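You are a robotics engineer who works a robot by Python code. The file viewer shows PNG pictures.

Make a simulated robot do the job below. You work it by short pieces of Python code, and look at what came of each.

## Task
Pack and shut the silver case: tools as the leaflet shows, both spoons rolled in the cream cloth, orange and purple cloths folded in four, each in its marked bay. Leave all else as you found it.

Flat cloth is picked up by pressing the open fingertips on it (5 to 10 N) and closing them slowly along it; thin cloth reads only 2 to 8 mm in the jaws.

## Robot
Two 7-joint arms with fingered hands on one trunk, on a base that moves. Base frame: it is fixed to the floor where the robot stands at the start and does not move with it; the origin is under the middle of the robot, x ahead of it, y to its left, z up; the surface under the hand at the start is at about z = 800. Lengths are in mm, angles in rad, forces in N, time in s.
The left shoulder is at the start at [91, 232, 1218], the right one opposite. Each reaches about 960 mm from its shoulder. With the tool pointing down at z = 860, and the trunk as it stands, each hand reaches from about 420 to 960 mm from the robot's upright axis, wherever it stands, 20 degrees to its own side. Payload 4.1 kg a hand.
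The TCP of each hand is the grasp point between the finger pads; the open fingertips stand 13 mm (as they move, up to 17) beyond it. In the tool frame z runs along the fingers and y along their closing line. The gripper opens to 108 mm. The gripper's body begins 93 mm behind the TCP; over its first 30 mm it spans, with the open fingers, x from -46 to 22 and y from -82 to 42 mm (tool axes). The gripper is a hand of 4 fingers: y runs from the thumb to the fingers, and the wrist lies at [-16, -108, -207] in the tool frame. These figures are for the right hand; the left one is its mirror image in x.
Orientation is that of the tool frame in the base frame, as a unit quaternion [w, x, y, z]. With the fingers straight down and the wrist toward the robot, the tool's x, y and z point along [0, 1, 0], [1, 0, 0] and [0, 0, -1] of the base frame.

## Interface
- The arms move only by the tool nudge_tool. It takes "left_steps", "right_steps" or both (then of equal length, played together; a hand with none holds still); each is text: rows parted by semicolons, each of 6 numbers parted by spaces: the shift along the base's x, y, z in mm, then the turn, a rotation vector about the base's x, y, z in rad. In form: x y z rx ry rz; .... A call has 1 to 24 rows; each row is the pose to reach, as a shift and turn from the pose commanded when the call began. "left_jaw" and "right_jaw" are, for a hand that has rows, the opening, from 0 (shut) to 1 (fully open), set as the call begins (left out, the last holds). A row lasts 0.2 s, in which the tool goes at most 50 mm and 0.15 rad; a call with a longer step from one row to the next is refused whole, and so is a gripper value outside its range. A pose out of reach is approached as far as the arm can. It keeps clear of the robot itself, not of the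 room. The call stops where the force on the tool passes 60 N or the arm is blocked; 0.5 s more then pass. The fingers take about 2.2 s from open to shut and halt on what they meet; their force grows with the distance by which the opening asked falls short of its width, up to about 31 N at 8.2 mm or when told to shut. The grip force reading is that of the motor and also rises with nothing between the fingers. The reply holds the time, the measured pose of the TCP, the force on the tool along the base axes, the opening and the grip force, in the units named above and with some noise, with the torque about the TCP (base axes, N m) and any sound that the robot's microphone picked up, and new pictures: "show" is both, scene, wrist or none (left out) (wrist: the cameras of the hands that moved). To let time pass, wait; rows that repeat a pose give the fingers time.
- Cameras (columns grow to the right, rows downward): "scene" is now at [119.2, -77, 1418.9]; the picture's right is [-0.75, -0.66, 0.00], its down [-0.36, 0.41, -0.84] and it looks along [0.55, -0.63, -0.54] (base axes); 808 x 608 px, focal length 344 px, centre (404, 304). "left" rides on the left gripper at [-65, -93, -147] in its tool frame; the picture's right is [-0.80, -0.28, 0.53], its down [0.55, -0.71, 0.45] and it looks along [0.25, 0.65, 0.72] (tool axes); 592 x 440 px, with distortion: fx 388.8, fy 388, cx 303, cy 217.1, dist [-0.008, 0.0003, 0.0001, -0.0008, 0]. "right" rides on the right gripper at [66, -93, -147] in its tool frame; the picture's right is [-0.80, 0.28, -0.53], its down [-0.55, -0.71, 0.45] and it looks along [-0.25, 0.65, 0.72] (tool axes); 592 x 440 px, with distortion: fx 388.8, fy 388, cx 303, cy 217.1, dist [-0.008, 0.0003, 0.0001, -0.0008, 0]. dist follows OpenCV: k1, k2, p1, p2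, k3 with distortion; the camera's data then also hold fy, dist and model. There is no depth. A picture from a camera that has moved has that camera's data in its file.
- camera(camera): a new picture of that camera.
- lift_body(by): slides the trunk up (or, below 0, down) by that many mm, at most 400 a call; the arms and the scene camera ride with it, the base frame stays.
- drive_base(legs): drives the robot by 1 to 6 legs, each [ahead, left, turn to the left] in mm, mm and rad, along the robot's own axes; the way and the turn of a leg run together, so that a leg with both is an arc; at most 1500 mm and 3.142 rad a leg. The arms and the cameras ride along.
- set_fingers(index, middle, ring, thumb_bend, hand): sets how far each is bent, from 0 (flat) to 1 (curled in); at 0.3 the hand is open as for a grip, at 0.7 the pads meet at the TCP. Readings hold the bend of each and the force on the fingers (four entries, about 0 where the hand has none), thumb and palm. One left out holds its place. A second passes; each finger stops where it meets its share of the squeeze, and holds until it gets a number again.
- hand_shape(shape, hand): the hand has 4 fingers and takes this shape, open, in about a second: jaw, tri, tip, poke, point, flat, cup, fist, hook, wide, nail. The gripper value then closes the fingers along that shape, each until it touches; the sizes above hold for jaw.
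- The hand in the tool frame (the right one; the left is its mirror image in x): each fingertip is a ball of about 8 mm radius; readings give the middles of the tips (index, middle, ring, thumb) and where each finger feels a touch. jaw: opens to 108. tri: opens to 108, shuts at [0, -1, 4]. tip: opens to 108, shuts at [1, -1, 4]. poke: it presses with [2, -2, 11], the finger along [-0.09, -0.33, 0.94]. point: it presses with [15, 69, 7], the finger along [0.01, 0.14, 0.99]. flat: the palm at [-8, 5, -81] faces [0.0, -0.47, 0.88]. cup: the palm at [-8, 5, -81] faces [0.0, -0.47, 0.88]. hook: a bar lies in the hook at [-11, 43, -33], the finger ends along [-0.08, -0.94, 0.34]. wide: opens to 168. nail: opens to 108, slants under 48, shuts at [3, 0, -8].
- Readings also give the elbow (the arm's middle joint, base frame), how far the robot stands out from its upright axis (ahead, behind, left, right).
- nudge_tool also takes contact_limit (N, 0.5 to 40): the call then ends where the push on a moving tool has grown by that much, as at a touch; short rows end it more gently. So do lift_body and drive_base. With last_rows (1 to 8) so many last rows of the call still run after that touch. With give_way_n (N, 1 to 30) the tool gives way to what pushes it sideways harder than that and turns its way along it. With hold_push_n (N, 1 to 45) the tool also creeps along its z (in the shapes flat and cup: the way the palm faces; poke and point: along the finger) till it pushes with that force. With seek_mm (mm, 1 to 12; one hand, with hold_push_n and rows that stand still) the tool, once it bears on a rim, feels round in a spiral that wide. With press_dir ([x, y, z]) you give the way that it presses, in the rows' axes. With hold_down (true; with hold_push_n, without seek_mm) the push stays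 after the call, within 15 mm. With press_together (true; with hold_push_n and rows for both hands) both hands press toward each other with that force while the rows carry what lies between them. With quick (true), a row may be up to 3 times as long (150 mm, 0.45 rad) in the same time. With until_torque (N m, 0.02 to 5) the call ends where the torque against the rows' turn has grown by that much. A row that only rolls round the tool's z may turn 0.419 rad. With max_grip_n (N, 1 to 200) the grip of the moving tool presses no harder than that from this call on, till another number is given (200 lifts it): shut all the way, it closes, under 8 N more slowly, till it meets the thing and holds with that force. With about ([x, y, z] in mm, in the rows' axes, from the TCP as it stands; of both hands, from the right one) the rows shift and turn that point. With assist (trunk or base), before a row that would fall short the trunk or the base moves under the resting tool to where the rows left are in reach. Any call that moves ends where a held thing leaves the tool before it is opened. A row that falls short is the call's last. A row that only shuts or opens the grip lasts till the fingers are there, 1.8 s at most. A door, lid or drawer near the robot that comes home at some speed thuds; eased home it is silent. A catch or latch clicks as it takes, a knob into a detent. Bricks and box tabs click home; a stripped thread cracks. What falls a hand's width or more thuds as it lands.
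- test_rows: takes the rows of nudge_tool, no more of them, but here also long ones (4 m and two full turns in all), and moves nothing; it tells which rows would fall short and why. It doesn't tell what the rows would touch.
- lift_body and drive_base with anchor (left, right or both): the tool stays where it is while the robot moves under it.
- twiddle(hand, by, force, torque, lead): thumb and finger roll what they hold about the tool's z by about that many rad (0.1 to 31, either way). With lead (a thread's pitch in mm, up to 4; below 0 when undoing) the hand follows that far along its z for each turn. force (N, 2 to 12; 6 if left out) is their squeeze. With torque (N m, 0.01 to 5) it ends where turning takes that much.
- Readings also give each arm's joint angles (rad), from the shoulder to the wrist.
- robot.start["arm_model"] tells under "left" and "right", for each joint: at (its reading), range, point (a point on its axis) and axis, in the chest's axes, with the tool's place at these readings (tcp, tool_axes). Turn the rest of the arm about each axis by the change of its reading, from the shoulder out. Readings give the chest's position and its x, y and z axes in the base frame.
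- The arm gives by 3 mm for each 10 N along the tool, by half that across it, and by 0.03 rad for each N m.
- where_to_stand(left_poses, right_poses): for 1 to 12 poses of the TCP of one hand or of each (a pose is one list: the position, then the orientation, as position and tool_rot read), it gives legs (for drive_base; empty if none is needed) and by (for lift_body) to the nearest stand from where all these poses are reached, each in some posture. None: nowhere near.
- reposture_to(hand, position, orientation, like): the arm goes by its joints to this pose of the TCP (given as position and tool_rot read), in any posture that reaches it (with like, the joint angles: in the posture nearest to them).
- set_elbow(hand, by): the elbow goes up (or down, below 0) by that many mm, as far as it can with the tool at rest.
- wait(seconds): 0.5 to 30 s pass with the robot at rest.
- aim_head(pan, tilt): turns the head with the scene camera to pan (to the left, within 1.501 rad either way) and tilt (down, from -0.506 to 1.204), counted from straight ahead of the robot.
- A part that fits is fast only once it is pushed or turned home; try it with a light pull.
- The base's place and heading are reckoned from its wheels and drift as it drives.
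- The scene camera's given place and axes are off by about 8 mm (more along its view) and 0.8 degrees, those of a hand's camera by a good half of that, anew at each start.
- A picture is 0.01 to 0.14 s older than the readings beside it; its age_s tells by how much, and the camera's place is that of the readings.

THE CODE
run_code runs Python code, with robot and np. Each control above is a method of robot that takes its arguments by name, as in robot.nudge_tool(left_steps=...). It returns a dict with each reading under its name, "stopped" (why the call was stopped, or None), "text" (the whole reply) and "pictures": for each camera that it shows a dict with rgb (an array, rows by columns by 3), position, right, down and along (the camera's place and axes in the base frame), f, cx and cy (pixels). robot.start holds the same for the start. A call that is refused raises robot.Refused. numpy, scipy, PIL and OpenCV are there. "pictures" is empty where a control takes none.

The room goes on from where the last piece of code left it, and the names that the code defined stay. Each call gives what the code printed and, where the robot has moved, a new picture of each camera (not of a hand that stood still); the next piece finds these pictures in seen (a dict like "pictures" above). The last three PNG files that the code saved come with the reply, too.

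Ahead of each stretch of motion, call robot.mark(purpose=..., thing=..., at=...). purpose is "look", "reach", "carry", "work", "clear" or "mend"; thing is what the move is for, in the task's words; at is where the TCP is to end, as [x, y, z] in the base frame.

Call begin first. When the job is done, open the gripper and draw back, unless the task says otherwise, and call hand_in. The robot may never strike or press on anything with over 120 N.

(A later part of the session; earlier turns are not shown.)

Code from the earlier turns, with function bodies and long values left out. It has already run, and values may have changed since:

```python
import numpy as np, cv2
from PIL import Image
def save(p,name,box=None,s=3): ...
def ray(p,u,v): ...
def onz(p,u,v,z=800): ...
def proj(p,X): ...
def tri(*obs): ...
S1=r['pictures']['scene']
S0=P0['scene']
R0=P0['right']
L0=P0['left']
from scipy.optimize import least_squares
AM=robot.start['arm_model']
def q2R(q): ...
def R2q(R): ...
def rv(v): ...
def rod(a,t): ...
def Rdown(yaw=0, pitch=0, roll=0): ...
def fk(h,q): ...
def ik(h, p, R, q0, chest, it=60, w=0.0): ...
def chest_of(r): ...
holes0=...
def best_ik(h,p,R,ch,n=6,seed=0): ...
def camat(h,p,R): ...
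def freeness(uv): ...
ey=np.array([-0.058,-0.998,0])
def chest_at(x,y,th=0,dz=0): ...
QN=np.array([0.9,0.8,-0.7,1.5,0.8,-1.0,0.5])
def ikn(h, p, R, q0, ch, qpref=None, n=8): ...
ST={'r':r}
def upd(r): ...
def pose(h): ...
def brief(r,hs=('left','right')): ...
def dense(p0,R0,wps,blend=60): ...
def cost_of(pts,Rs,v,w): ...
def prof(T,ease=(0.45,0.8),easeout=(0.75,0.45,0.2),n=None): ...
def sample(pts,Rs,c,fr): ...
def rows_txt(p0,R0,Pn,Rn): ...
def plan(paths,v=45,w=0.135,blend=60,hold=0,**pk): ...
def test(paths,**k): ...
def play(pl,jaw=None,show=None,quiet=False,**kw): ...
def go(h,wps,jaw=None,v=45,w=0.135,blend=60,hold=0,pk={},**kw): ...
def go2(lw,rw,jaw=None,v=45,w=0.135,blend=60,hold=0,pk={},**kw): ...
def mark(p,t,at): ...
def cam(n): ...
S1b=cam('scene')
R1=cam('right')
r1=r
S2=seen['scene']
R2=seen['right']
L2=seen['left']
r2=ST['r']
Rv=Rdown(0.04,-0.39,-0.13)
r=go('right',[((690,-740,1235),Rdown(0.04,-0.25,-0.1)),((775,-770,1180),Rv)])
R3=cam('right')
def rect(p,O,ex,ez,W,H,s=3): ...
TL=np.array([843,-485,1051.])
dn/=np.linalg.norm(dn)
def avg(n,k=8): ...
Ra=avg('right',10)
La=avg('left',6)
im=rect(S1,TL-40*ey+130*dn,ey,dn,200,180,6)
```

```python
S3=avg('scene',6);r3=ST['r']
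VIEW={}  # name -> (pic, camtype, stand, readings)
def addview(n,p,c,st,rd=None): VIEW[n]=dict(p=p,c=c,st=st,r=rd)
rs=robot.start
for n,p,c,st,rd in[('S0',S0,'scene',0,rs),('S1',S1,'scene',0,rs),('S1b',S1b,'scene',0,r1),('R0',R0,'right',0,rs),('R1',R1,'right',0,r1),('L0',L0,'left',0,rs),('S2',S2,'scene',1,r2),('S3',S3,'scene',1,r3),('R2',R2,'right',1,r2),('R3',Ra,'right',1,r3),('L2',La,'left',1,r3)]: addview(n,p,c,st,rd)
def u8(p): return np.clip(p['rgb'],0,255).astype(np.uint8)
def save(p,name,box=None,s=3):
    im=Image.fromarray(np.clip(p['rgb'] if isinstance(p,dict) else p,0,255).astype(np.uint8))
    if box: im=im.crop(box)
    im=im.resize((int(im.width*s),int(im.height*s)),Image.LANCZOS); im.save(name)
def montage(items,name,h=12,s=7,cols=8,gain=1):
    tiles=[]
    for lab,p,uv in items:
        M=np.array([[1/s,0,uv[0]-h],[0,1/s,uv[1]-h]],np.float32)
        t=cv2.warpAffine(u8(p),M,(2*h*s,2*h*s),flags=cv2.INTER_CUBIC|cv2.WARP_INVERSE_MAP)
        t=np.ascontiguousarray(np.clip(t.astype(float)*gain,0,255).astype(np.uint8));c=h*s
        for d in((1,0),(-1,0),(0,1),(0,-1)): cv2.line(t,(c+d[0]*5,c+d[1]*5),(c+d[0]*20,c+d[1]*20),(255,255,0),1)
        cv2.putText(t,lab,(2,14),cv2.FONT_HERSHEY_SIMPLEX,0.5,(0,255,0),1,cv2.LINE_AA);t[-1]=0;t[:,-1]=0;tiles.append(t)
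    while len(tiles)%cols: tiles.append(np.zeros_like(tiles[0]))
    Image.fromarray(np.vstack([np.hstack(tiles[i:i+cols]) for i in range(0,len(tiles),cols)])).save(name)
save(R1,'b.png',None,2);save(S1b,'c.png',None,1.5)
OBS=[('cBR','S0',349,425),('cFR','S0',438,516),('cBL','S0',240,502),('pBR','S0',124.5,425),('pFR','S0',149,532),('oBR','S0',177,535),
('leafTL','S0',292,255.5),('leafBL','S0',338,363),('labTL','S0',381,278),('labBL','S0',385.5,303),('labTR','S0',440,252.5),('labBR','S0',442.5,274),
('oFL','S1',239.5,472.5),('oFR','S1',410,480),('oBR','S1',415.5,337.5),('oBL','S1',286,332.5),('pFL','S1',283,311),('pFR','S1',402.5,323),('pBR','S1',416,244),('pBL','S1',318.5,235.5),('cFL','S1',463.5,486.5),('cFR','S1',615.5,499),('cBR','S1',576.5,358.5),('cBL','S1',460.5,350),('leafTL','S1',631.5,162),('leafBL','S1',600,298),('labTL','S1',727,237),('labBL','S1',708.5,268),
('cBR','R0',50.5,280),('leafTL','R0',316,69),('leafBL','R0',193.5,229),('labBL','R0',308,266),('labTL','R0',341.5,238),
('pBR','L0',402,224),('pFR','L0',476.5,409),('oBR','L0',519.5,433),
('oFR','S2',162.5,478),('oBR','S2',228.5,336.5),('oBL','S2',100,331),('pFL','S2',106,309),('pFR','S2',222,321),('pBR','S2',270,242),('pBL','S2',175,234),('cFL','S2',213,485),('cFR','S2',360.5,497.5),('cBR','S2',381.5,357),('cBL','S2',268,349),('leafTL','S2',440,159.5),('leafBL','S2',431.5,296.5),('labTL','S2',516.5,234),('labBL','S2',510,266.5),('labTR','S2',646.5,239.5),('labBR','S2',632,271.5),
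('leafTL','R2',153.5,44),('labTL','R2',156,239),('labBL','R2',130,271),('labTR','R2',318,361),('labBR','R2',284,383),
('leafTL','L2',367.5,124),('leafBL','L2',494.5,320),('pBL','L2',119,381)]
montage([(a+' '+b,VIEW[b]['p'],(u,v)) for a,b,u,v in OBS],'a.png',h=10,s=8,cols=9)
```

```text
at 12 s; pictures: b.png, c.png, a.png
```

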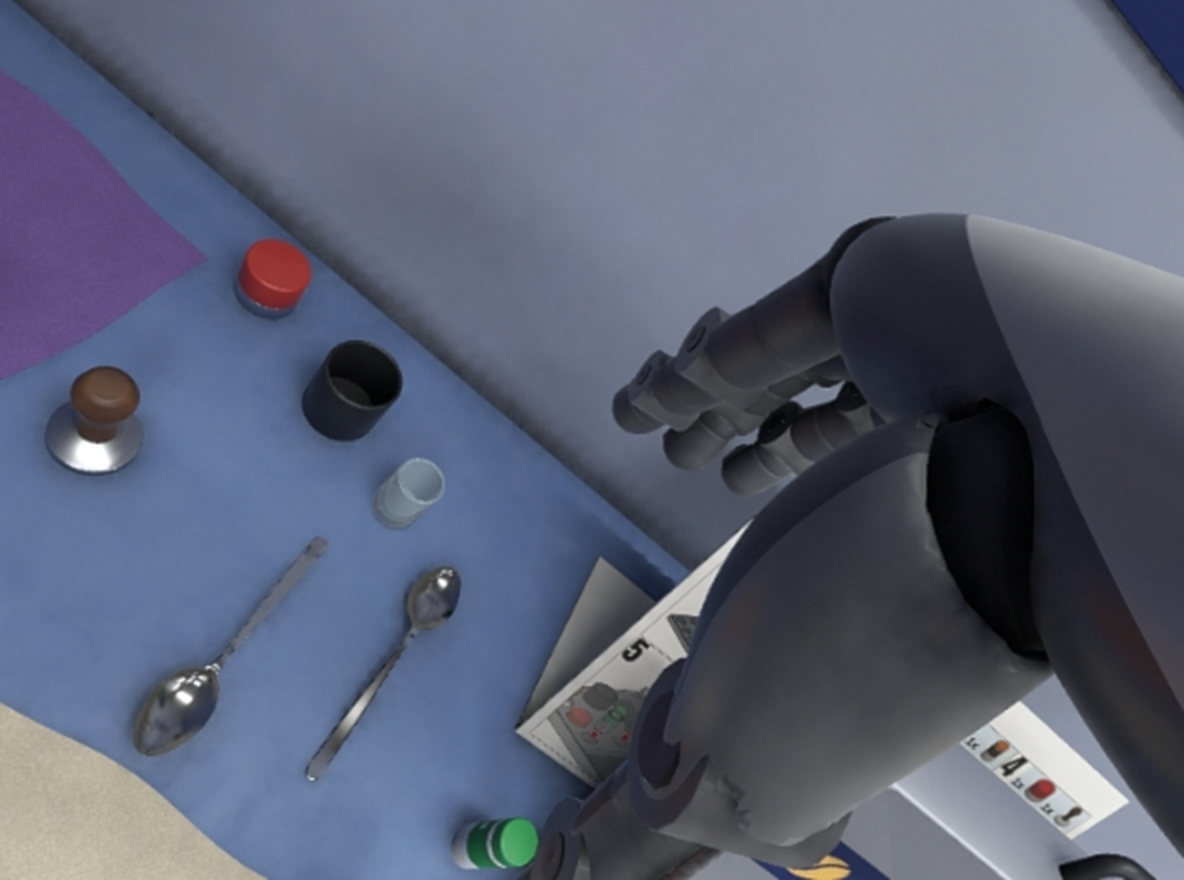

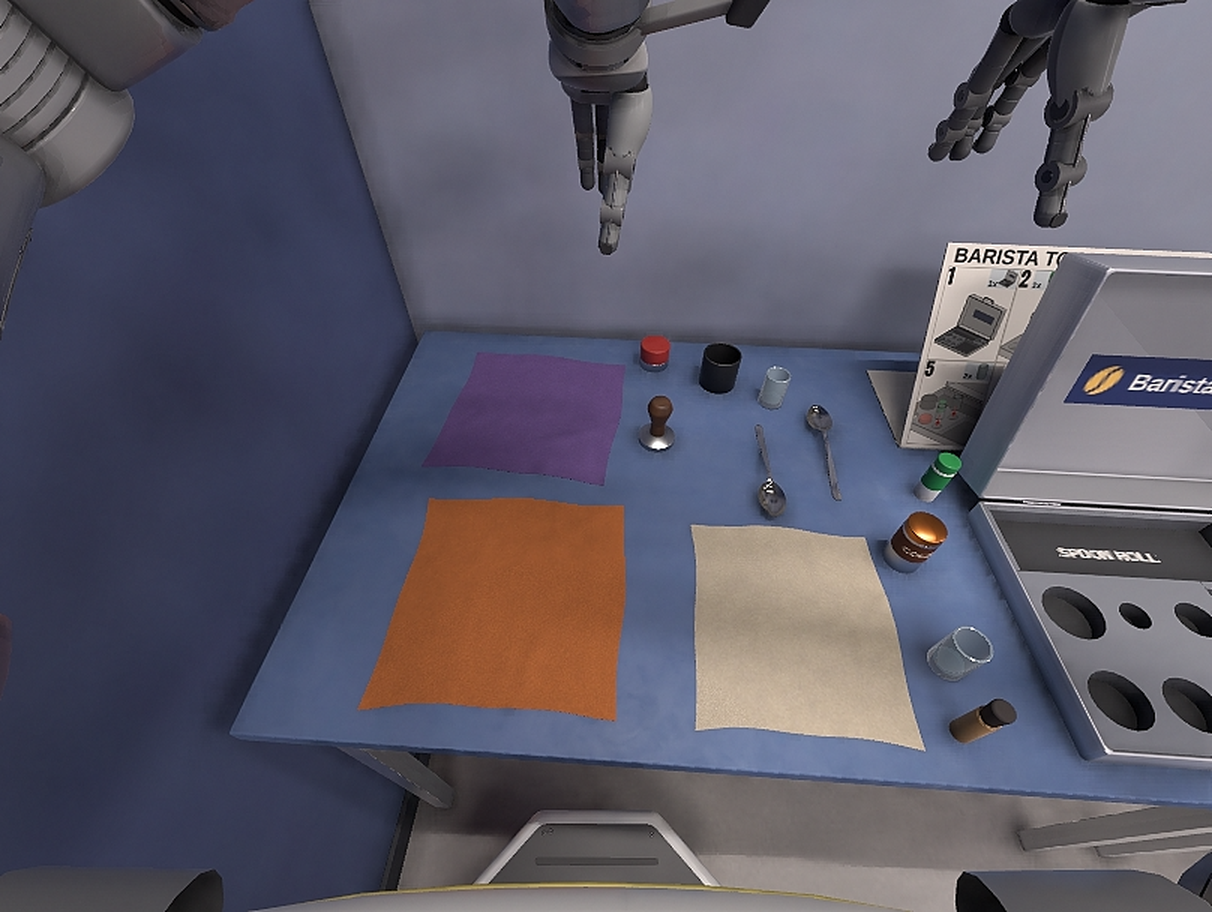

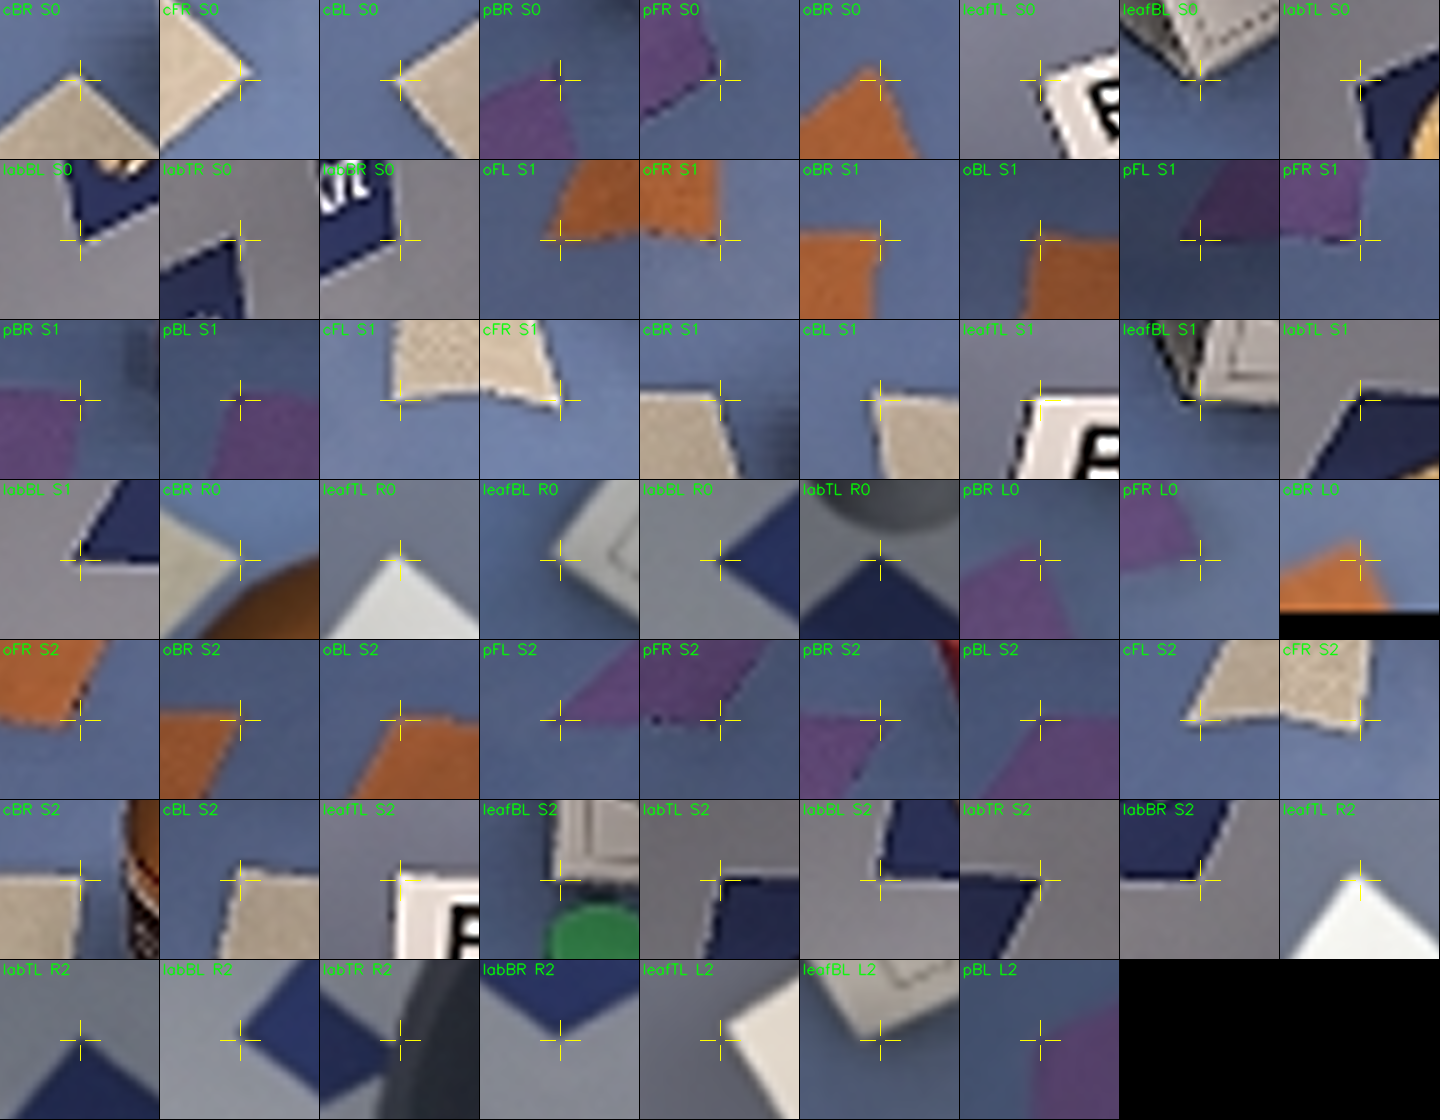

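```python
def wedge(p,u,v,h=6):
    img=np.asarray(p['rgb'],float);ui,vi=int(round(u)),int(round(v))
    ys,xs=np.mgrid[max(vi-h,0):min(vi+h+1,img.shape[0]),max(ui-h,0):min(ui+h+1,img.shape[1])]
    m=(xs-u)**2+(ys-v)**2<=h*h+1;xs=xs[m];ys=ys[m];C=img[ys,xs]
    def res(a):
        d1=-(xs-a[0])*np.sin(a[2]-a[3])+(ys-a[1])*np.cos(a[2]-a[3]);d2=(xs-a[0])*np.sin(a[2]+a[3])-(ys-a[1])*np.cos(a[2]+a[3])
        w=1/(1+np.exp(-d1/0.35))/(1+np.exp(-d2/0.35));A=np.c_[w,1-w]
        return (C-A@np.linalg.lstsq(A,C,rcond=None)[0]).ravel()
    c=sorted([(np.sum(res([u,v,t,hw])**2),t,hw) for t in np.arange(0,6.28,0.3) for hw in(0.45,0.8,1.1)])[0]
    s=least_squares(res,[u,v,c[1],c[2]]);return s.x[0],s.x[1]
OBS=[o for o in OBS if o[:2]!=('labTR','R2')]+[('pBR','R1',103,129),('leafBL','R1',257.5,365),('leafB','R1',300.5,278.5),('leafB','S1',577.5,246.5),('leafTR','R1',564,400.5)]
OBS2=[]
for a,b,u,v in OBS:
    uu,vv=wedge(VIEW[b]['p'],u,v)
    if np.hypot(uu-u,vv-v)>3 or a=='leafBL' and b[0]=='S': uu,vv=u-0.5,v-0.5
    OBS2.append((a,b,uu,vv))
montage([(a+' '+b,VIEW[b]['p'],(u,v)) for a,b,u,v in OBS2],'a.png',h=10,s=7,cols=10)
def tipsW(r,h): return np.array(r[h+'_fingertips'])@q2R(r[h+'_tool_rot']).T+r[h+'_position']
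it=[]
for n,h,ks in[('S0','right',(0,1,2,3)),('S1','left',(2,3)),('S1b','right',(0,1,2,3)),('S2','right',(0,3)),('S3','right',(0,3)),('R0','right',(0,1,2,3)),('L0','left',(0,1,2))]:
    T=tipsW(VIEW[n]['r'],h)
    for k in ks: it.append((n+h[0]+str(k),VIEW[n]['p'],proj(VIEW[n]['p'],T[k])));print(it[-1][0],it[-1][2],'rad',8*VIEW[n]['p']['f']/np.linalg.norm(T[k]-VIEW[n]['p']['position']))
montage(it,'b.png',h=22,s=5,cols=7,gain=1.6)
```

```text
S0r0 [402.42 235.91] rad 4.471141491033118
S0r1 [408.9  232.62] rad 4.3751110016052674
S0r2 [415.73 227.82] rad 4.291885738889255
S0r3 [467.14 250.84] rad 4.908891475720512
S1l2 [395.05 112.56] rad 4.800913965544347
S1l3 [409.93 152.67] rad 5.97342202012081
S1br0 [639.19  84.92] rad 4.9679621522244695
S1br1 [654.86  83.12] rad 4.8754301887535
S1br2 [672.81  78.39] rad 4.795650737234583
S1br3 [721.15 125.33] rad 5.853054380442179
S2r0 [639.07  83.44] rad 4.983652776221882
S2r3 [721.52 123.3 ] rad 5.880152613649893
S3r0 [596.93 106.93] rad 3.390490065111051
S3r3 [647.3   99.03] rad 3.869908325873036
R0r0 [318.99 201.81] rad 13.841993427350172
R0r1 [344.67 217.99] rad 13.491840250298017
R0r2 [372.96 232.79] rad 13.235491601495026
R0r3 [272.47 441.61] rad 18.244769155749115
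L0l0 [291.63 202.64] rad 13.969250286714695
L0l1 [265.54 217.68] rad 13.573040406125257
L0l2 [238.36 232.47] rad 13.39556422946028
at 12 s; pictures: a.png, b.png
```

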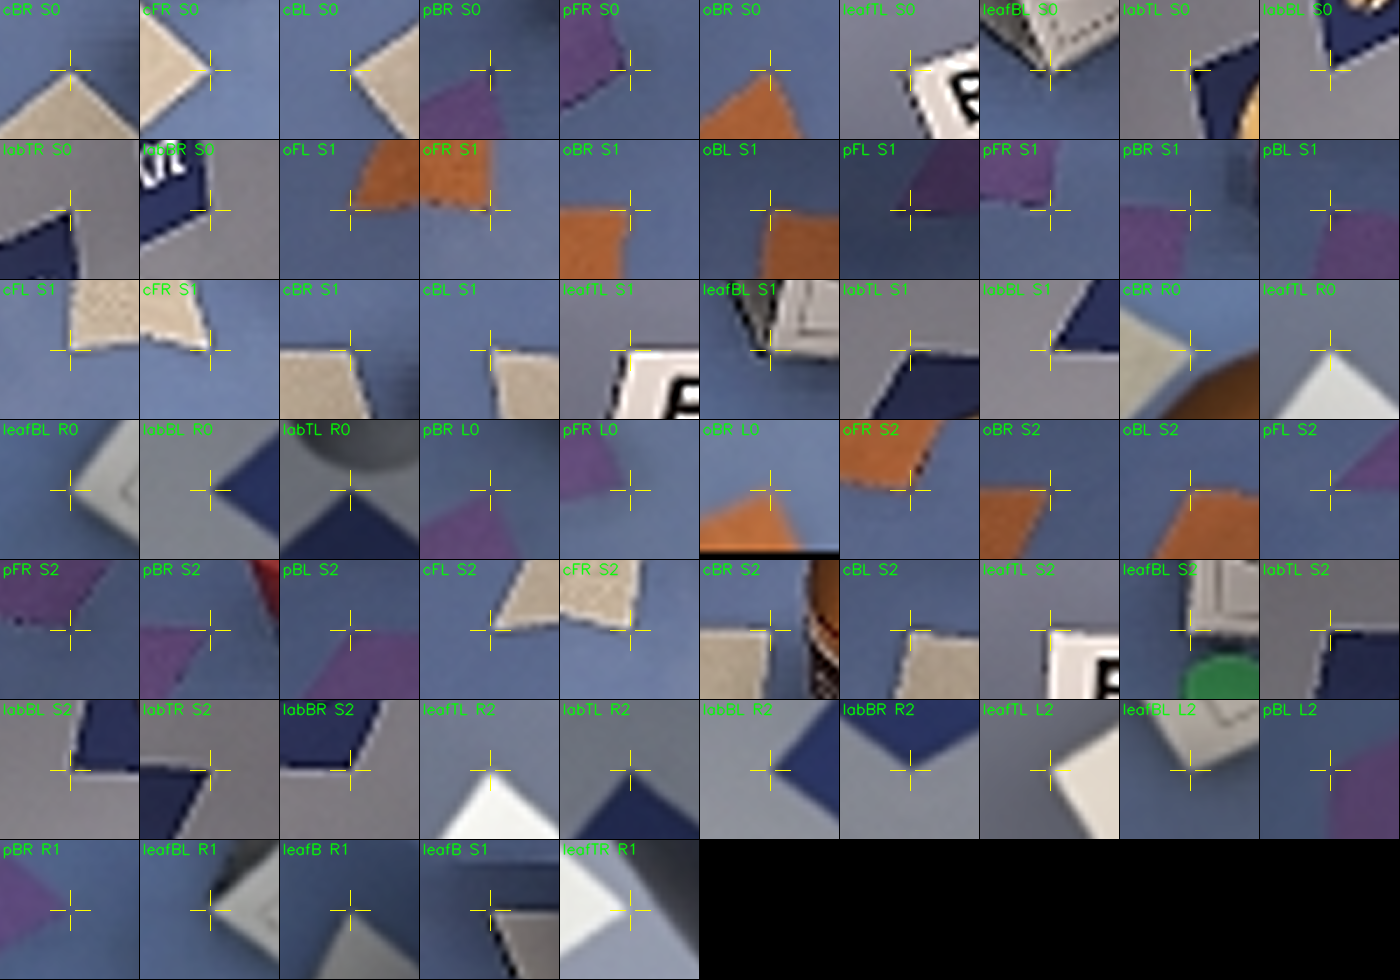

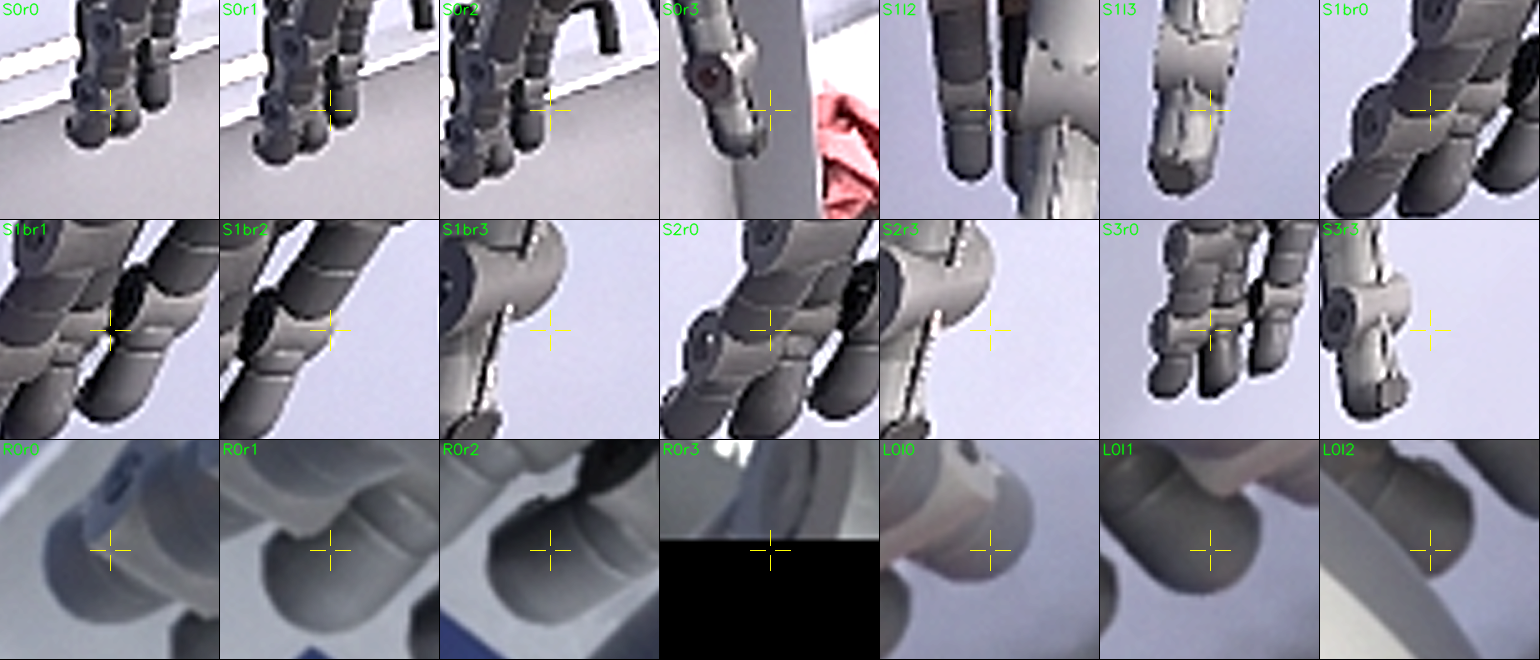

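```python
KN=[]  # (view, X in reported frame, u, v, sigma)
def addtip(n,h,k,du,dv,sig=1.0):
    X=tipsW(VIEW[n]['r'],h)[k];uv=proj(VIEW[n]['p'],X)+[du,dv];KN.append((n,X,uv[0],uv[1],sig))
for a in[('S0','right',0,-4.6,4),('S0','right',1,-4.2,4.6),('S0','right',2,-4.6,4),('S0','right',3,-6.4,4.6),('S1','left',2,-4.4,9.6),('S1','left',3,-6,11),('S1b','right',0,-15,15.6),('S1b','right',1,-16,16),('S1b','right',2,-18.5,17.3),('S1b','right',3,-21.6,15.5),('S3','right',0,-8.4,9.6),('S3','right',3,-12,12.6)]: addtip(*a,1.5)
for a in[('R0','right',0,0.4,1.5),('R0','right',1,-0.4,3.4),('R0','right',2,0.4,2),('L0','left',0,-5,-6),('L0','left',1,-3,-4.4),('L0','left',2,-4,-6)]: addtip(*a,2.0)
CAL={c:np.zeros(7) for c in('scene','left','right')};STD={0:np.zeros(3),1:np.zeros(3)}
def corr(p,c,st=None,cal=None,std=None):
    k=(cal or CAL)[c];M=np.array([p['right'],p['down'],p['along']]).T
    U,_,Vt=np.linalg.svd(M);M=U@Vt
    pos=p['position']+M@k[:3];M=M@rv(k[3:6]/1000)
    if st is not None:
        d=(std or STD)[st];Rz=rv([0,0,d[2]/1000]);pos=Rz@pos+[d[0],d[1],0];M=Rz@M
    q=dict(p);q['position']=pos;q['right'],q['down'],q['along']=M.T;q['f']=p['f']*(1+k[6]/1000)
    if 'fy' in p:q['fy']=p['fy']*(1+k[6]/1000)
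    return q
FLAT=lambda a:a[0] in'opc' and len(a)==3
PT={};ZT=[801.]
def ba(ref=0,verbose=True,zprior=(801,8)):
    names=sorted({o[0] for o in OBS2 if sum(x[0]==o[0] for x in OBS2)>1})
    for a in names:
        if a not in PT: PT[a]=tri(*[(corr(VIEW[b]['p'],VIEW[b]['c'],VIEW[b]['st']),u,v) for n,b,u,v in OBS2 if n==a])[0]
    cs=list(CAL);sts=[s for s in STD if s!=ref];vs=sorted({o[1] for o in OBS2}|{k[0] for k in KN})
    x0=np.r_[np.concatenate([CAL[c] for c in cs]),np.concatenate([STD[s] for s in sts]),ZT[0],np.concatenate([PT[a] for a in names]),np.zeros(3*len(vs))]
    def un(x):
        cal={c:x[7*i:7*i+7] for i,c in enumerate(cs)};o=21
        std={s:x[o+3*i:o+3*i+3] for i,s in enumerate(sts)};std[ref]=np.zeros(3);o+=3*len(sts)
        z=x[o];o+=1;pt={a:x[o+3*i:o+3*i+3] for i,a in enumerate(names)};o+=3*len(names)
        return cal,std,z,pt,{v:x[o+3*i:o+3*i+3] for i,v in enumerate(vs)}
    def res(x,det=False):
        cal,std,z,pt,jit=un(x);out=[];lab=[]
        C={};C0={}
        for v in vs:
            cc=dict(cal);k=cal[VIEW[v]['c']].copy();k[3:6]+=jit[v];cc[VIEW[v]['c']]=k
            C[v]=corr(VIEW[v]['p'],VIEW[v]['c'],VIEW[v]['st'],cc,std);C0[v]=corr(VIEW[v]['p'],VIEW[v]['c'],None,cc if VIEW[v]['c']=='scene' else cal)
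        for a,b,u,v in OBS2:
            if a in pt: out.append((proj(C[b],pt[a])-[u,v])/0.5);lab.append(a+' '+b)
        for n,X,u,v,s in KN: out.append((proj(C0[n],X)-[u,v])/s);lab.append('tip '+n)
        if det: return out,lab
        out.append(cal['scene']/[8,8,20,14,14,14,3]);out.append(cal['left']/[4,4,8,8,8,8,2]);out.append(cal['right']/[4,4,8,8,8,8,2])
        for s in sts: out.append(std[s]/[10,10,15])
        out.append([(z-zprior[0])/zprior[1]]);out.append([(pt[a][2]-z)/0.5 for a in names if FLAT(a)])
        for v in vs: out.append(jit[v]/1.5)
        return np.concatenate(out)
    s=least_squares(res,x0,loss='soft_l1',f_scale=2,max_nfev=30)
    cal,std,z,pt,jit=un(s.x);CAL.update(cal);STD.update(std);ZT[0]=z;PT.update(pt)
    if verbose:
        sd=np.sqrt(np.diag(np.linalg.inv(s.jac.T@s.jac)))
        for i,c in enumerate(cs):print(c,CAL[c],'+-',sd[7*i:7*i+7])
        print(STD,'ztable',z,sd[21+3*len(sts)]);o,l=res(s.x,True);print('rms',np.sqrt(np.mean(np.square(o))),[(a,b.round(1)) for a,b in zip(l,o) if np.abs(b).max()>2]);print({k:v.round(1) for k,v in jit.items()})
ba()
for a in PT: print(a,PT[a])
```

```text
scene [  2.83  -4.91 -16.29  -0.56  10.26  -7.86  -0.8 ] +- [1.11 1.52 1.8  2.12 1.82 1.74 2.5 ]
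left [ 1.34  2.68  1.52 -0.95  2.29 -6.64  0.06] +- [0.95 1.23 1.87 4.33 2.84 2.72 1.95]
right [-0.43 -1.44  9.73 -2.2   6.7  -4.28  0.12] +- [1.19 1.05 1.87 3.04 3.65 2.31 1.96]
{0: array([0., 0., 0.]), 1: array([1.58, 4.68, 0.45])} ztable 801.1394543833892 2.4382686833326437
rms 0.4107167932758869 []
{'L0': array([-0.5,  1. , -0. ]), 'L2': array([ 0.6, -1.2, -0.2]), 'R0': array([0.3, 0.1, 0.2]), 'R1': array([0.6, 0.2, 0.4]), 'R2': array([-1.3, -0. , -0.7]), 'S0': array([-0.5, -0.1,  0. ]), 'S1': array([0.5, 0.2, 0. ]), 'S1b': array([0.1, 0.1, 0.2]), 'S2': array([ 0.1,  0.6, -0.1]), 'S3': array([-0.1, -0.6, -0.3])}
cBL [ 536.85 -129.06  801.21]
cBR [ 516.69 -368.19  801.17]
cFL [ 274.01 -106.3   801.15]
cFR [ 255.54 -345.79  801.14]
labBL [ 644.05 -624.21  938.07]
labBR [ 629.89 -863.73  937.85]
labTL [ 660.79 -625.23 1005.91]
labTR [ 649.52 -867.85 1003.07]
leafB [ 876.09 -489.46  801.52]
leafBL [ 681.91 -477.29  805.88]
leafTL [ 831.01 -485.85 1065.82]
oBL [578.47 245.62 801.19]
oBR [567.04 -36.93 801.04]
oFR [283.55 -22.05 801.03]
pBL [918.78 231.4  801.12]
pBR [883.46 -47.94 801.07]
pFL [637.06 267.3  801.32]
pFR [602.73  -8.54 801.11]
at 12 s; pictures: none, as the robot has not moved
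```

```python
from scipy.ndimage import map_coordinates
def V(n): return corr(VIEW[n]['p'],VIEW[n]['c'],VIEW[n]['st'])
def circ(x,y,z,r,n=48):
    t=np.arange(n)*2*np.pi/n;return np.c_[x+r*np.cos(t),y+r*np.sin(t),np.full(n,z)]
def samp(p,uv):
    img=np.asarray(p['rgb'],float);return np.stack([map_coordinates(img[...,c],[uv[...,1],uv[...,0]],order=1,mode='nearest') for c in range(3)],-1)
def edges(p,uv,nr,w,sign=None):
    s=np.arange(-w,w+0.01,0.25);pts=uv[:,None]+s[None,:,None]*nr[:,None]
    g=samp(p,pts+0.5*nr[:,None])-samp(p,pts-0.5*nr[:,None])
    g=np.linalg.norm(g,axis=-1) if sign is None else np.maximum(sign*g.sum(-1),0)
    k=(g*np.exp(-(s/(1.5*w))**2)).argmax(1);out=[]
    for i,kk in enumerate(k):
        a,b=max(kk-3,0),min(kk+4,len(s));ww=g[i,a:b]**2+1e-9;out.append((s[a:b]*ww).sum()/ww.sum())
    H,W=p['rgb'].shape[:2];ok=(uv[:,0]>2)&(uv[:,0]<W-3)&(uv[:,1]>2)&(uv[:,1]<H-3)&(g.max(1)>6)
    return np.array(out),ok
def outline(p,prof,x,y,n=40):
    # support points of convex silhouette of circles prof=[(z,r),..] in n image directions
    uv=np.vstack([proj(p,circ(x,y,z,r,180)).T for z,r in prof])
    t=np.arange(n)*2*np.pi/n;nr=np.c_[np.cos(t),np.sin(t)];pts=uv[(uv@nr.T).argmax(0)]
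    if len(prof)>1:
        hull=uv[cv2.convexHull(uv.astype(np.float32),returnPoints=False)[:,0]];e=np.roll(hull,-1,0)-hull;L=np.linalg.norm(e,axis=1);c=hull.mean(0)
        for i in np.argsort(-L)[:2]:
            m=np.array([e[i,1],-e[i,0]])/L[i];m*=np.sign(m@(hull[i]-c))
            for f in np.linspace(0.1,0.9,6): pts=np.vstack([pts,hull[i]+f*e[i]]);nr=np.vstack([nr,m])
    return pts,nr
def fitrev(views,x0,fprof,free=None,ws=(3,2,1.5),sign=None,mask=None):
    x=np.array(x0,float);free=list(range(len(x))) if free is None else free
    for w in ws:
        D=[]
        for p in views:
            uv,nr=outline(p,fprof(x),x[0],x[1]);s,ok=edges(p,uv,nr,w,sign)
            if mask is not None: ok&=mask(p,uv)
            D.append((p,nr[ok],(uv*nr).sum(1)[ok]+s[ok]))
        def res(a):
            xx=x.copy();xx[free]=a;o=[]
            for p,nr,d in D:
                uv=np.vstack([proj(p,circ(xx[0],xx[1],z,r,120)).T for z,r in fprof(xx)]);o.append((uv@nr.T).max(0)-d)
            return np.concatenate(o+[0.02*(a-x[free])])
        s=least_squares(res,x[free],loss='cauchy',f_scale=0.5);x[free]=s.x
    return x,float(np.median(np.abs(s.fun)))
def tile(p,curves,c=None,h=None,size=280,lab='',gain=1):
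    uvs=[proj(p,C).T for C in curves];al=np.vstack(uvs)
    if c is None:c=(al.max(0)+al.min(0))/2
    if h is None:h=(al.max(0)-al.min(0)).max()*0.5+8
    s=size/(2*h);M=np.array([[1/s,0,c[0]-h],[0,1/s,c[1]-h]],np.float32)
    t=cv2.warpAffine(u8(p),M,(size,size),flags=cv2.INTER_CUBIC|cv2.WARP_INVERSE_MAP);t=np.ascontiguousarray(np.clip(t*float(gain),0,255).astype(np.uint8))
    for uv in uvs:
        for q in (uv-c+h)*s: cv2.circle(t,(int(round(q[0]*8)),int(round(q[1]*8))),7,(255,255,0),-1,cv2.LINE_AA,3)
    cv2.putText(t,lab,(2,14),cv2.FONT_HERSHEY_SIMPLEX,0.5,(0,255,0),1,cv2.LINE_AA);t[-1]=0;t[:,-1]=0;return t
def sheet(tiles,name,cols):
    tiles=list(tiles)
    while len(tiles)%cols: tiles.append(np.zeros_like(tiles[0]))
    Image.fromarray(np.vstack([np.hstack(tiles[i:i+cols]) for i in range(0,len(tiles),cols)])).save(name)
h2=dict(A=(490,407,35),B=(530.3,409,18),C=(570.5,411.5,24),D=(495,466,32),E=(543,469,29),F=(587,471.5,24),G=(637,366,27),H=(667,367.5,14))
HOLE={};T=[]
for k in h2:
    X,e=tri((V('S0'),*holes0[k]),(V('S2'),*h2[k][:2]))
    x,e2=fitrev([V('S0'),V('S2'),V('S3')],[*X,h2[k][2]],lambda a:[(a[2],a[3])],sign=1);HOLE[k]=x;print(k,X,e,x,e2)
    for n in('S0','S3'):T.append(tile(V(n),[circ(*x)],lab=k+n,size=240))
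sheet(T,'a.png',6)
```

```text
A [ 394.82 -565.49  829.47] [0.3, 0.3] [ 395.5  -563.77  832.37   32.93] 0.11295116490417456
B [ 391.   -635.54  831.08] [0.1, 0.1] [ 391.36 -634.53  832.26   16.03] 0.12163935197571618
C [ 386.17 -704.76  831.7 ] [0.4, 0.4] [ 386.88 -704.08  832.75   20.93] 0.11757322803674697
D [ 297.26 -557.29  830.  ] [0.4, 0.4] [ 297.82 -555.77  832.74   29.89] 0.11911652735727785
E [ 293.08 -633.09  827.82] [0.2, 0.2] [ 293.25 -630.47  832.7    27.44] 0.12947901901110015
F [ 288.94 -700.38  830.28] [0.2, 0.2] [ 289.21 -698.17  832.95   21.  ] 0.11543841700182611
G [ 478.28 -862.15  832.38] [0.0, 0.0] [ 479.58 -861.97  832.54   23.91] 0.109076315251599
H [ 475.31 -919.29  831.53] [0.5, 0.5] [ 476.55 -919.43  831.83   12.49] 0.11987002525694379
at 12 s; pictures: a.png
```

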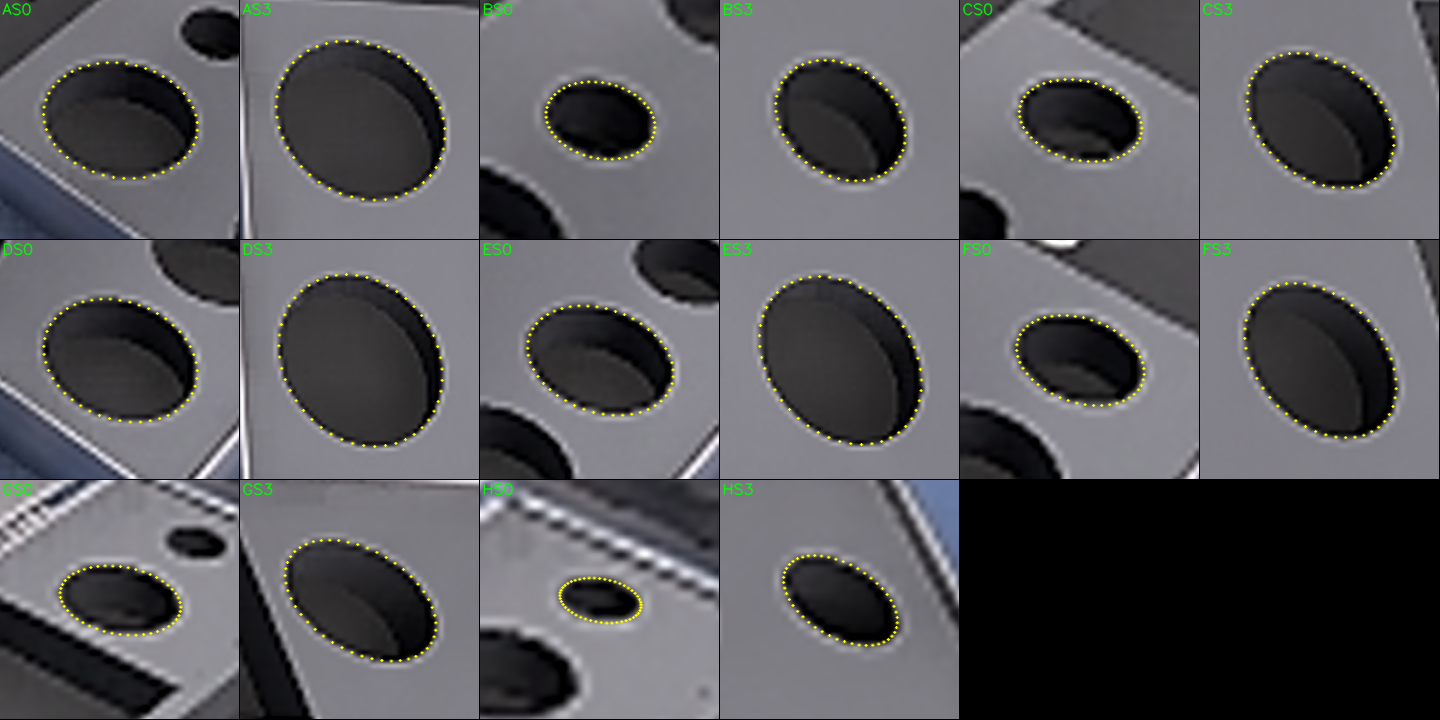

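```python
zt=ZT[0]
init=dict(red=((435.5,241),(289,241),28,40,['S0','S1','S2','R1','L0']),black=((478.5,252.5),(326,252),31,58,['S0','S1','S2','R1','L0','R0']),
 glass1=((513.5,265.5),(358,264.5),21,60,['S0','S1','S2','R1','R0','L2']),green=((618,327.5),(435,327.5),15,75,['S0','S1','S2','R0','L2']),
 cocoa=((601,370),(398.5,369.5),24,78,['S0','S1','S2','R0']),glass2=((631,441),(399,440),21,60,['S0','S1','S2','S3']),brush=((641,486),(390,486),11,80,['S0','S1','S2','S3']))
TOOL={};T=[]
for k,(a,b,rr,hh,vs) in init.items():
    X=(onz(V('S1'),*a,zt)+onz(V('S2'),*b,zt))/2
    fp=lambda a:[(zt,a[2]),(zt+a[3],a[4])]
    x,e=fitrev([V(n) for n in vs],[X[0],X[1],rr,hh,rr],fp,ws=(4,3,2,1.5));TOOL[k]=x;print(k,X,x,e)
    for n in vs[1:5]:T.append(tile(V(n),[circ(x[0],x[1],z,r_,28) for z,r_ in fp(x)],lab=k+' '+n,size=220))
sheet(T,'b.png',7)
```

```text
red [890.68 -97.68 801.14] [889.6  -98.94  26.05  43.71  25.6 ] 0.19222026520458257
black [ 844.45 -208.72  801.14] [ 838.61 -207.84   31.65   61.15   31.82] 0.17660386298923214
glass1 [ 795.06 -295.73  801.14] [ 790.01 -293.75   20.23   59.75   19.04] 0.3573986213481817
green [ 593.72 -485.2   801.14] [ 592.53 -480.51   14.32   76.48   13.85] 0.25644954416401333
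cocoa [ 486.9  -406.18  801.14] [ 484.38 -405.09   23.     75.94   22.48] 0.1781583237900577
glass2 [ 346.79 -407.17  801.14] [ 344.62 -406.38   20.06   57.05   18.76] 0.339654803260828
brush [ 274.77 -392.91  801.14] [ 273.94 -390.44   10.95   80.03   10.88] 0.16422445798485796
at 12 s; pictures: b.png
```

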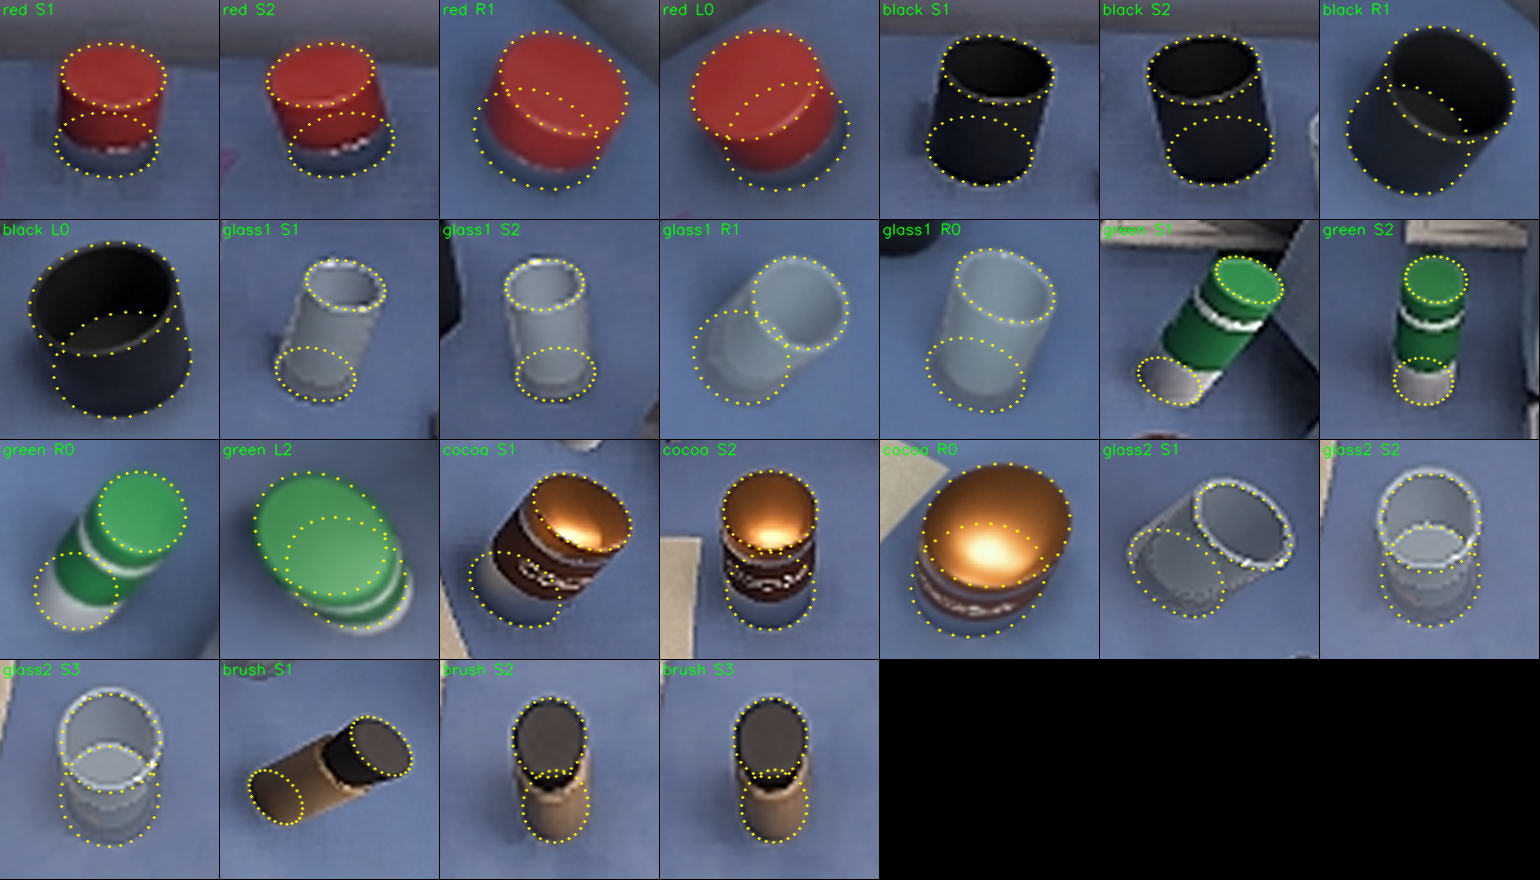

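```python
X=(onz(V('S1'),437.5,293,zt+5)+onz(V('S2'),270,291,zt+5))/2;print(X)
K,e=tri((V('S1'),439.5,272),(V('S2'),261.5,270.5),(V('R1'),52.5,198),(V('L0'),484.5,290));print('knob',K,e)
TOOL['tamper']=np.array([K[0],K[1],28.5,K[2]-zt+14,17])
T=[tile(V(n),[circ(K[0],K[1],zt,28.5),circ(K[0],K[1],zt+9,28.5),circ(K[0],K[1],K[2],17)],lab=n,size=300) for n in('S0','S1','S2','R1','L0')];sheet(T,'a.png',5)
def scan(h,name,p,ch,yaws,pitch=0):
    out=[]
    for yw in yaws:
        q,e,pts=ikn(h,p,Rdown(yw,pitch),QN,ch,n=4);rg=np.array(AM[h]['range']);m=np.minimum(q-rg[:,0],rg[:,1]-q)
        out.append('%.1f:%s'%(yw,'--' if e>2 else 'm%.2f(j%d)'%(m.min(),m.argmin()+1)))
    print(h[0],name,'  '.join(out))
for st in[(-5,-405,0,0),(-5,-405,0,100)]:
    ch=chest_at(*st);print(st)
    for n in('green','cocoa','glass2','brush','glass1','black'): scan('right',n,(*TOOL[n][:2],860),ch,(-0.5,0,0.5,1.0,1.5))
    for n in 'ABCDEFGH': scan('right',n,(*HOLE[n][:2],865),ch,(-0.5,0,0.5,1.0,1.5))
    for n in('red','black','tamper','glass1','glass2','brush'): scan('left',n,(*TOOL[n][:2],850),ch,(0.5,0,-0.5,-1.0,-1.5))
    for n in 'ACDEF': scan('left',n,(*HOLE[n][:2],860),ch,(0,-0.5,-1.0,-1.5))
```

```text
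[692.76 -93.1  806.14]
knob [697.69 -92.04 869.04] [0.3, 0.4, 1.2, 0.8]
(-5, -405, 0, 0)
r green -0.5:m0.03(j6)  0.0:m0.36(j6)  0.5:m0.44(j4)  1.0:m0.51(j4)  1.5:m0.66(j4)
r cocoa -0.5:m0.09(j6)  0.0:m0.07(j6)  0.5:m0.23(j4)  1.0:m0.25(j4)  1.5:m0.35(j4)
r glass2 -0.5:--  0.0:--  0.5:m0.02(j4)  1.0:m0.02(j4)  1.5:m0.02(j4)
r brush -0.5:m0.07(j2)  0.0:m0.17(j4)  0.5:m0.02(j4)  1.0:--  1.5:--
r glass1 -0.5:m0.20(j2)  0.0:m0.40(j2)  0.5:m0.51(j2)  1.0:m0.49(j2)  1.5:--
r black -0.5:--  0.0:--  0.5:--  1.0:--  1.5:--
r A -0.5:--  0.0:--  0.5:--  1.0:--  1.5:m0.02(j4)
r B -0.5:m0.03(j4)  0.0:--  0.5:--  1.0:--  1.5:m0.04(j4)
r C -0.5:--  0.0:--  0.5:m0.02(j4)  1.0:--  1.5:m0.12(j4)
r D -0.5:--  0.0:--  0.5:--  1.0:--  1.5:--
r E -0.5:--  0.0:--  0.5:--  1.0:--  1.5:--
r F -0.5:--  0.0:--  0.5:--  1.0:--  1.5:--
r G -0.5:m0.20(j4)  0.0:m0.26(j4)  0.5:m0.35(j4)  1.0:m0.52(j4)  1.5:m0.70(j4)
r H -0.5:m0.29(j4)  0.0:m0.36(j4)  0.5:m0.47(j4)  1.0:m0.68(j4)  1.5:m0.68(j6)
l red 0.5:m0.50(j4)  0.0:m0.60(j4)  -0.5:--  -1.0:--  -1.5:--
l black 0.5:m0.68(j6)  0.0:m0.91(j2)  -0.5:m0.97(j2)  -1.0:m0.50(j4)  -1.5:--
l tamper 0.5:m0.48(j6)  0.0:m0.75(j4)  -0.5:m0.82(j4)  -1.0:m0.98(j6)  -1.5:m0.66(j6)
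l glass1 0.5:m0.50(j6)  0.0:m0.77(j6)  -0.5:m0.95(j2)  -1.0:m0.93(j2)  -1.5:m0.42(j4)
l glass2 0.5:--  0.0:--  -0.5:m0.02(j4)  -1.0:m0.02(j4)  -1.5:m0.02(j4)
l brush 0.5:m0.12(j2)  0.0:m0.10(j4)  -0.5:--  -1.0:--  -1.5:--
l A 0.0:m0.09(j6)  -0.5:m0.21(j6)  -1.0:m0.34(j4)  -1.5:m0.38(j4)
l C 0.0:m0.04(j6)  -0.5:m0.22(j2)  -1.0:m0.36(j2)  -1.5:m0.43(j2)
l D 0.0:m0.12(j6)  -0.5:m0.03(j6)  -1.0:m0.17(j4)  -1.5:m0.18(j4)
l E 0.0:m0.13(j6)  -0.5:m0.05(j6)  -1.0:m0.36(j4)  -1.5:m0.36(j4)
l F 0.0:m0.07(j2)  -0.5:m0.12(j2)  -1.0:m0.27(j2)  -1.5:m0.37(j2)
(-5, -405, 0, 100)
r green -0.5:m0.23(j6)  0.0:m0.54(j6)  0.5:m0.62(j4)  1.0:m0.67(j4)  1.5:m0.81(j4)
r cocoa -0.5:m0.04(j6)  0.0:m0.32(j6)  0.5:m0.43(j4)  1.0:m0.43(j4)  1.5:m0.51(j4)
r glass2 -0.5:m0.17(j6)  0.0:m0.17(j6)  0.5:m0.19(j4)  1.0:m0.15(j4)  1.5:m0.17(j4)
r brush -0.5:m0.22(j6)  0.0:m0.16(j6)  0.5:m0.16(j4)  1.0:m0.08(j4)  1.5:m0.08(j4)
r glass1 -0.5:--  0.0:m0.23(j2)  0.5:m0.36(j2)  1.0:--  1.5:--
r black -0.5:--  0.0:--  0.5:--  1.0:--  1.5:--
r A -0.5:m0.08(j6)  0.0:m0.12(j4)  0.5:m0.09(j4)  1.0:m0.11(j4)  1.5:m0.18(j4)
r B -0.5:m0.14(j4)  0.0:m0.08(j4)  0.5:m0.08(j4)  1.0:m0.12(j4)  1.5:m0.20(j4)
r C -0.5:m0.10(j4)  0.0:m0.09(j4)  0.5:m0.12(j4)  1.0:m0.16(j4)  1.5:m0.26(j4)
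r D -0.5:m0.13(j4)  0.0:m0.02(j4)  0.5:--  1.0:m0.02(j4)  1.5:m0.02(j4)
r E -0.5:m0.03(j4)  0.0:--  0.5:m0.02(j4)  1.0:m0.02(j4)  1.5:--
r F -0.5:--  0.0:--  0.5:m0.03(j4)  1.0:m0.03(j4)  1.5:m0.04(j4)
r G -0.5:m0.39(j4)  0.0:m0.43(j4)  0.5:m0.49(j4)  1.0:m0.65(j4)  1.5:m0.83(j4)
r H -0.5:m0.47(j4)  0.0:m0.52(j4)  0.5:m0.60(j4)  1.0:m0.80(j4)  1.5:m0.75(j6)
l red 0.5:--  0.0:--  -0.5:--  -1.0:--  -1.5:--
l black 0.5:m0.66(j2)  0.0:m0.79(j2)  -0.5:m0.73(j4)  -1.0:--  -1.5:--
l tamper 0.5:m0.66(j6)  0.0:m0.93(j4)  -0.5:m0.98(j4)  -1.0:m1.08(j6)  -1.5:m0.72(j6)
l glass1 0.5:m0.60(j2)  0.0:m0.75(j2)  -0.5:m0.84(j2)  -1.0:m0.80(j2)  -1.5:--
l glass2 0.5:m0.16(j6)  0.0:m0.21(j6)  -0.5:m0.22(j4)  -1.0:m0.17(j4)  -1.5:m0.20(j4)
l brush 0.5:m0.22(j6)  0.0:m0.22(j6)  -0.5:m0.13(j4)  -1.0:m0.06(j4)  -1.5:m0.06(j4)
l A 0.0:m0.16(j6)  -0.5:m0.43(j6)  -1.0:m0.53(j4)  -1.5:m0.55(j4)
l C 0.0:m0.05(j2)  -0.5:m0.19(j2)  -1.0:m0.31(j2)  -1.5:m0.37(j2)
l D 0.0:m0.11(j6)  -0.5:m0.31(j6)  -1.0:m0.37(j4)  -1.5:m0.36(j4)
l E 0.0:m0.07(j6)  -0.5:m0.29(j2)  -1.0:m0.42(j2)  -1.5:m0.51(j2)
l F 0.0:m0.02(j2)  -0.5:m0.14(j2)  -1.0:m0.27(j2)  -1.5:m0.35(j2)
at 12 s; pictures: a.png
```

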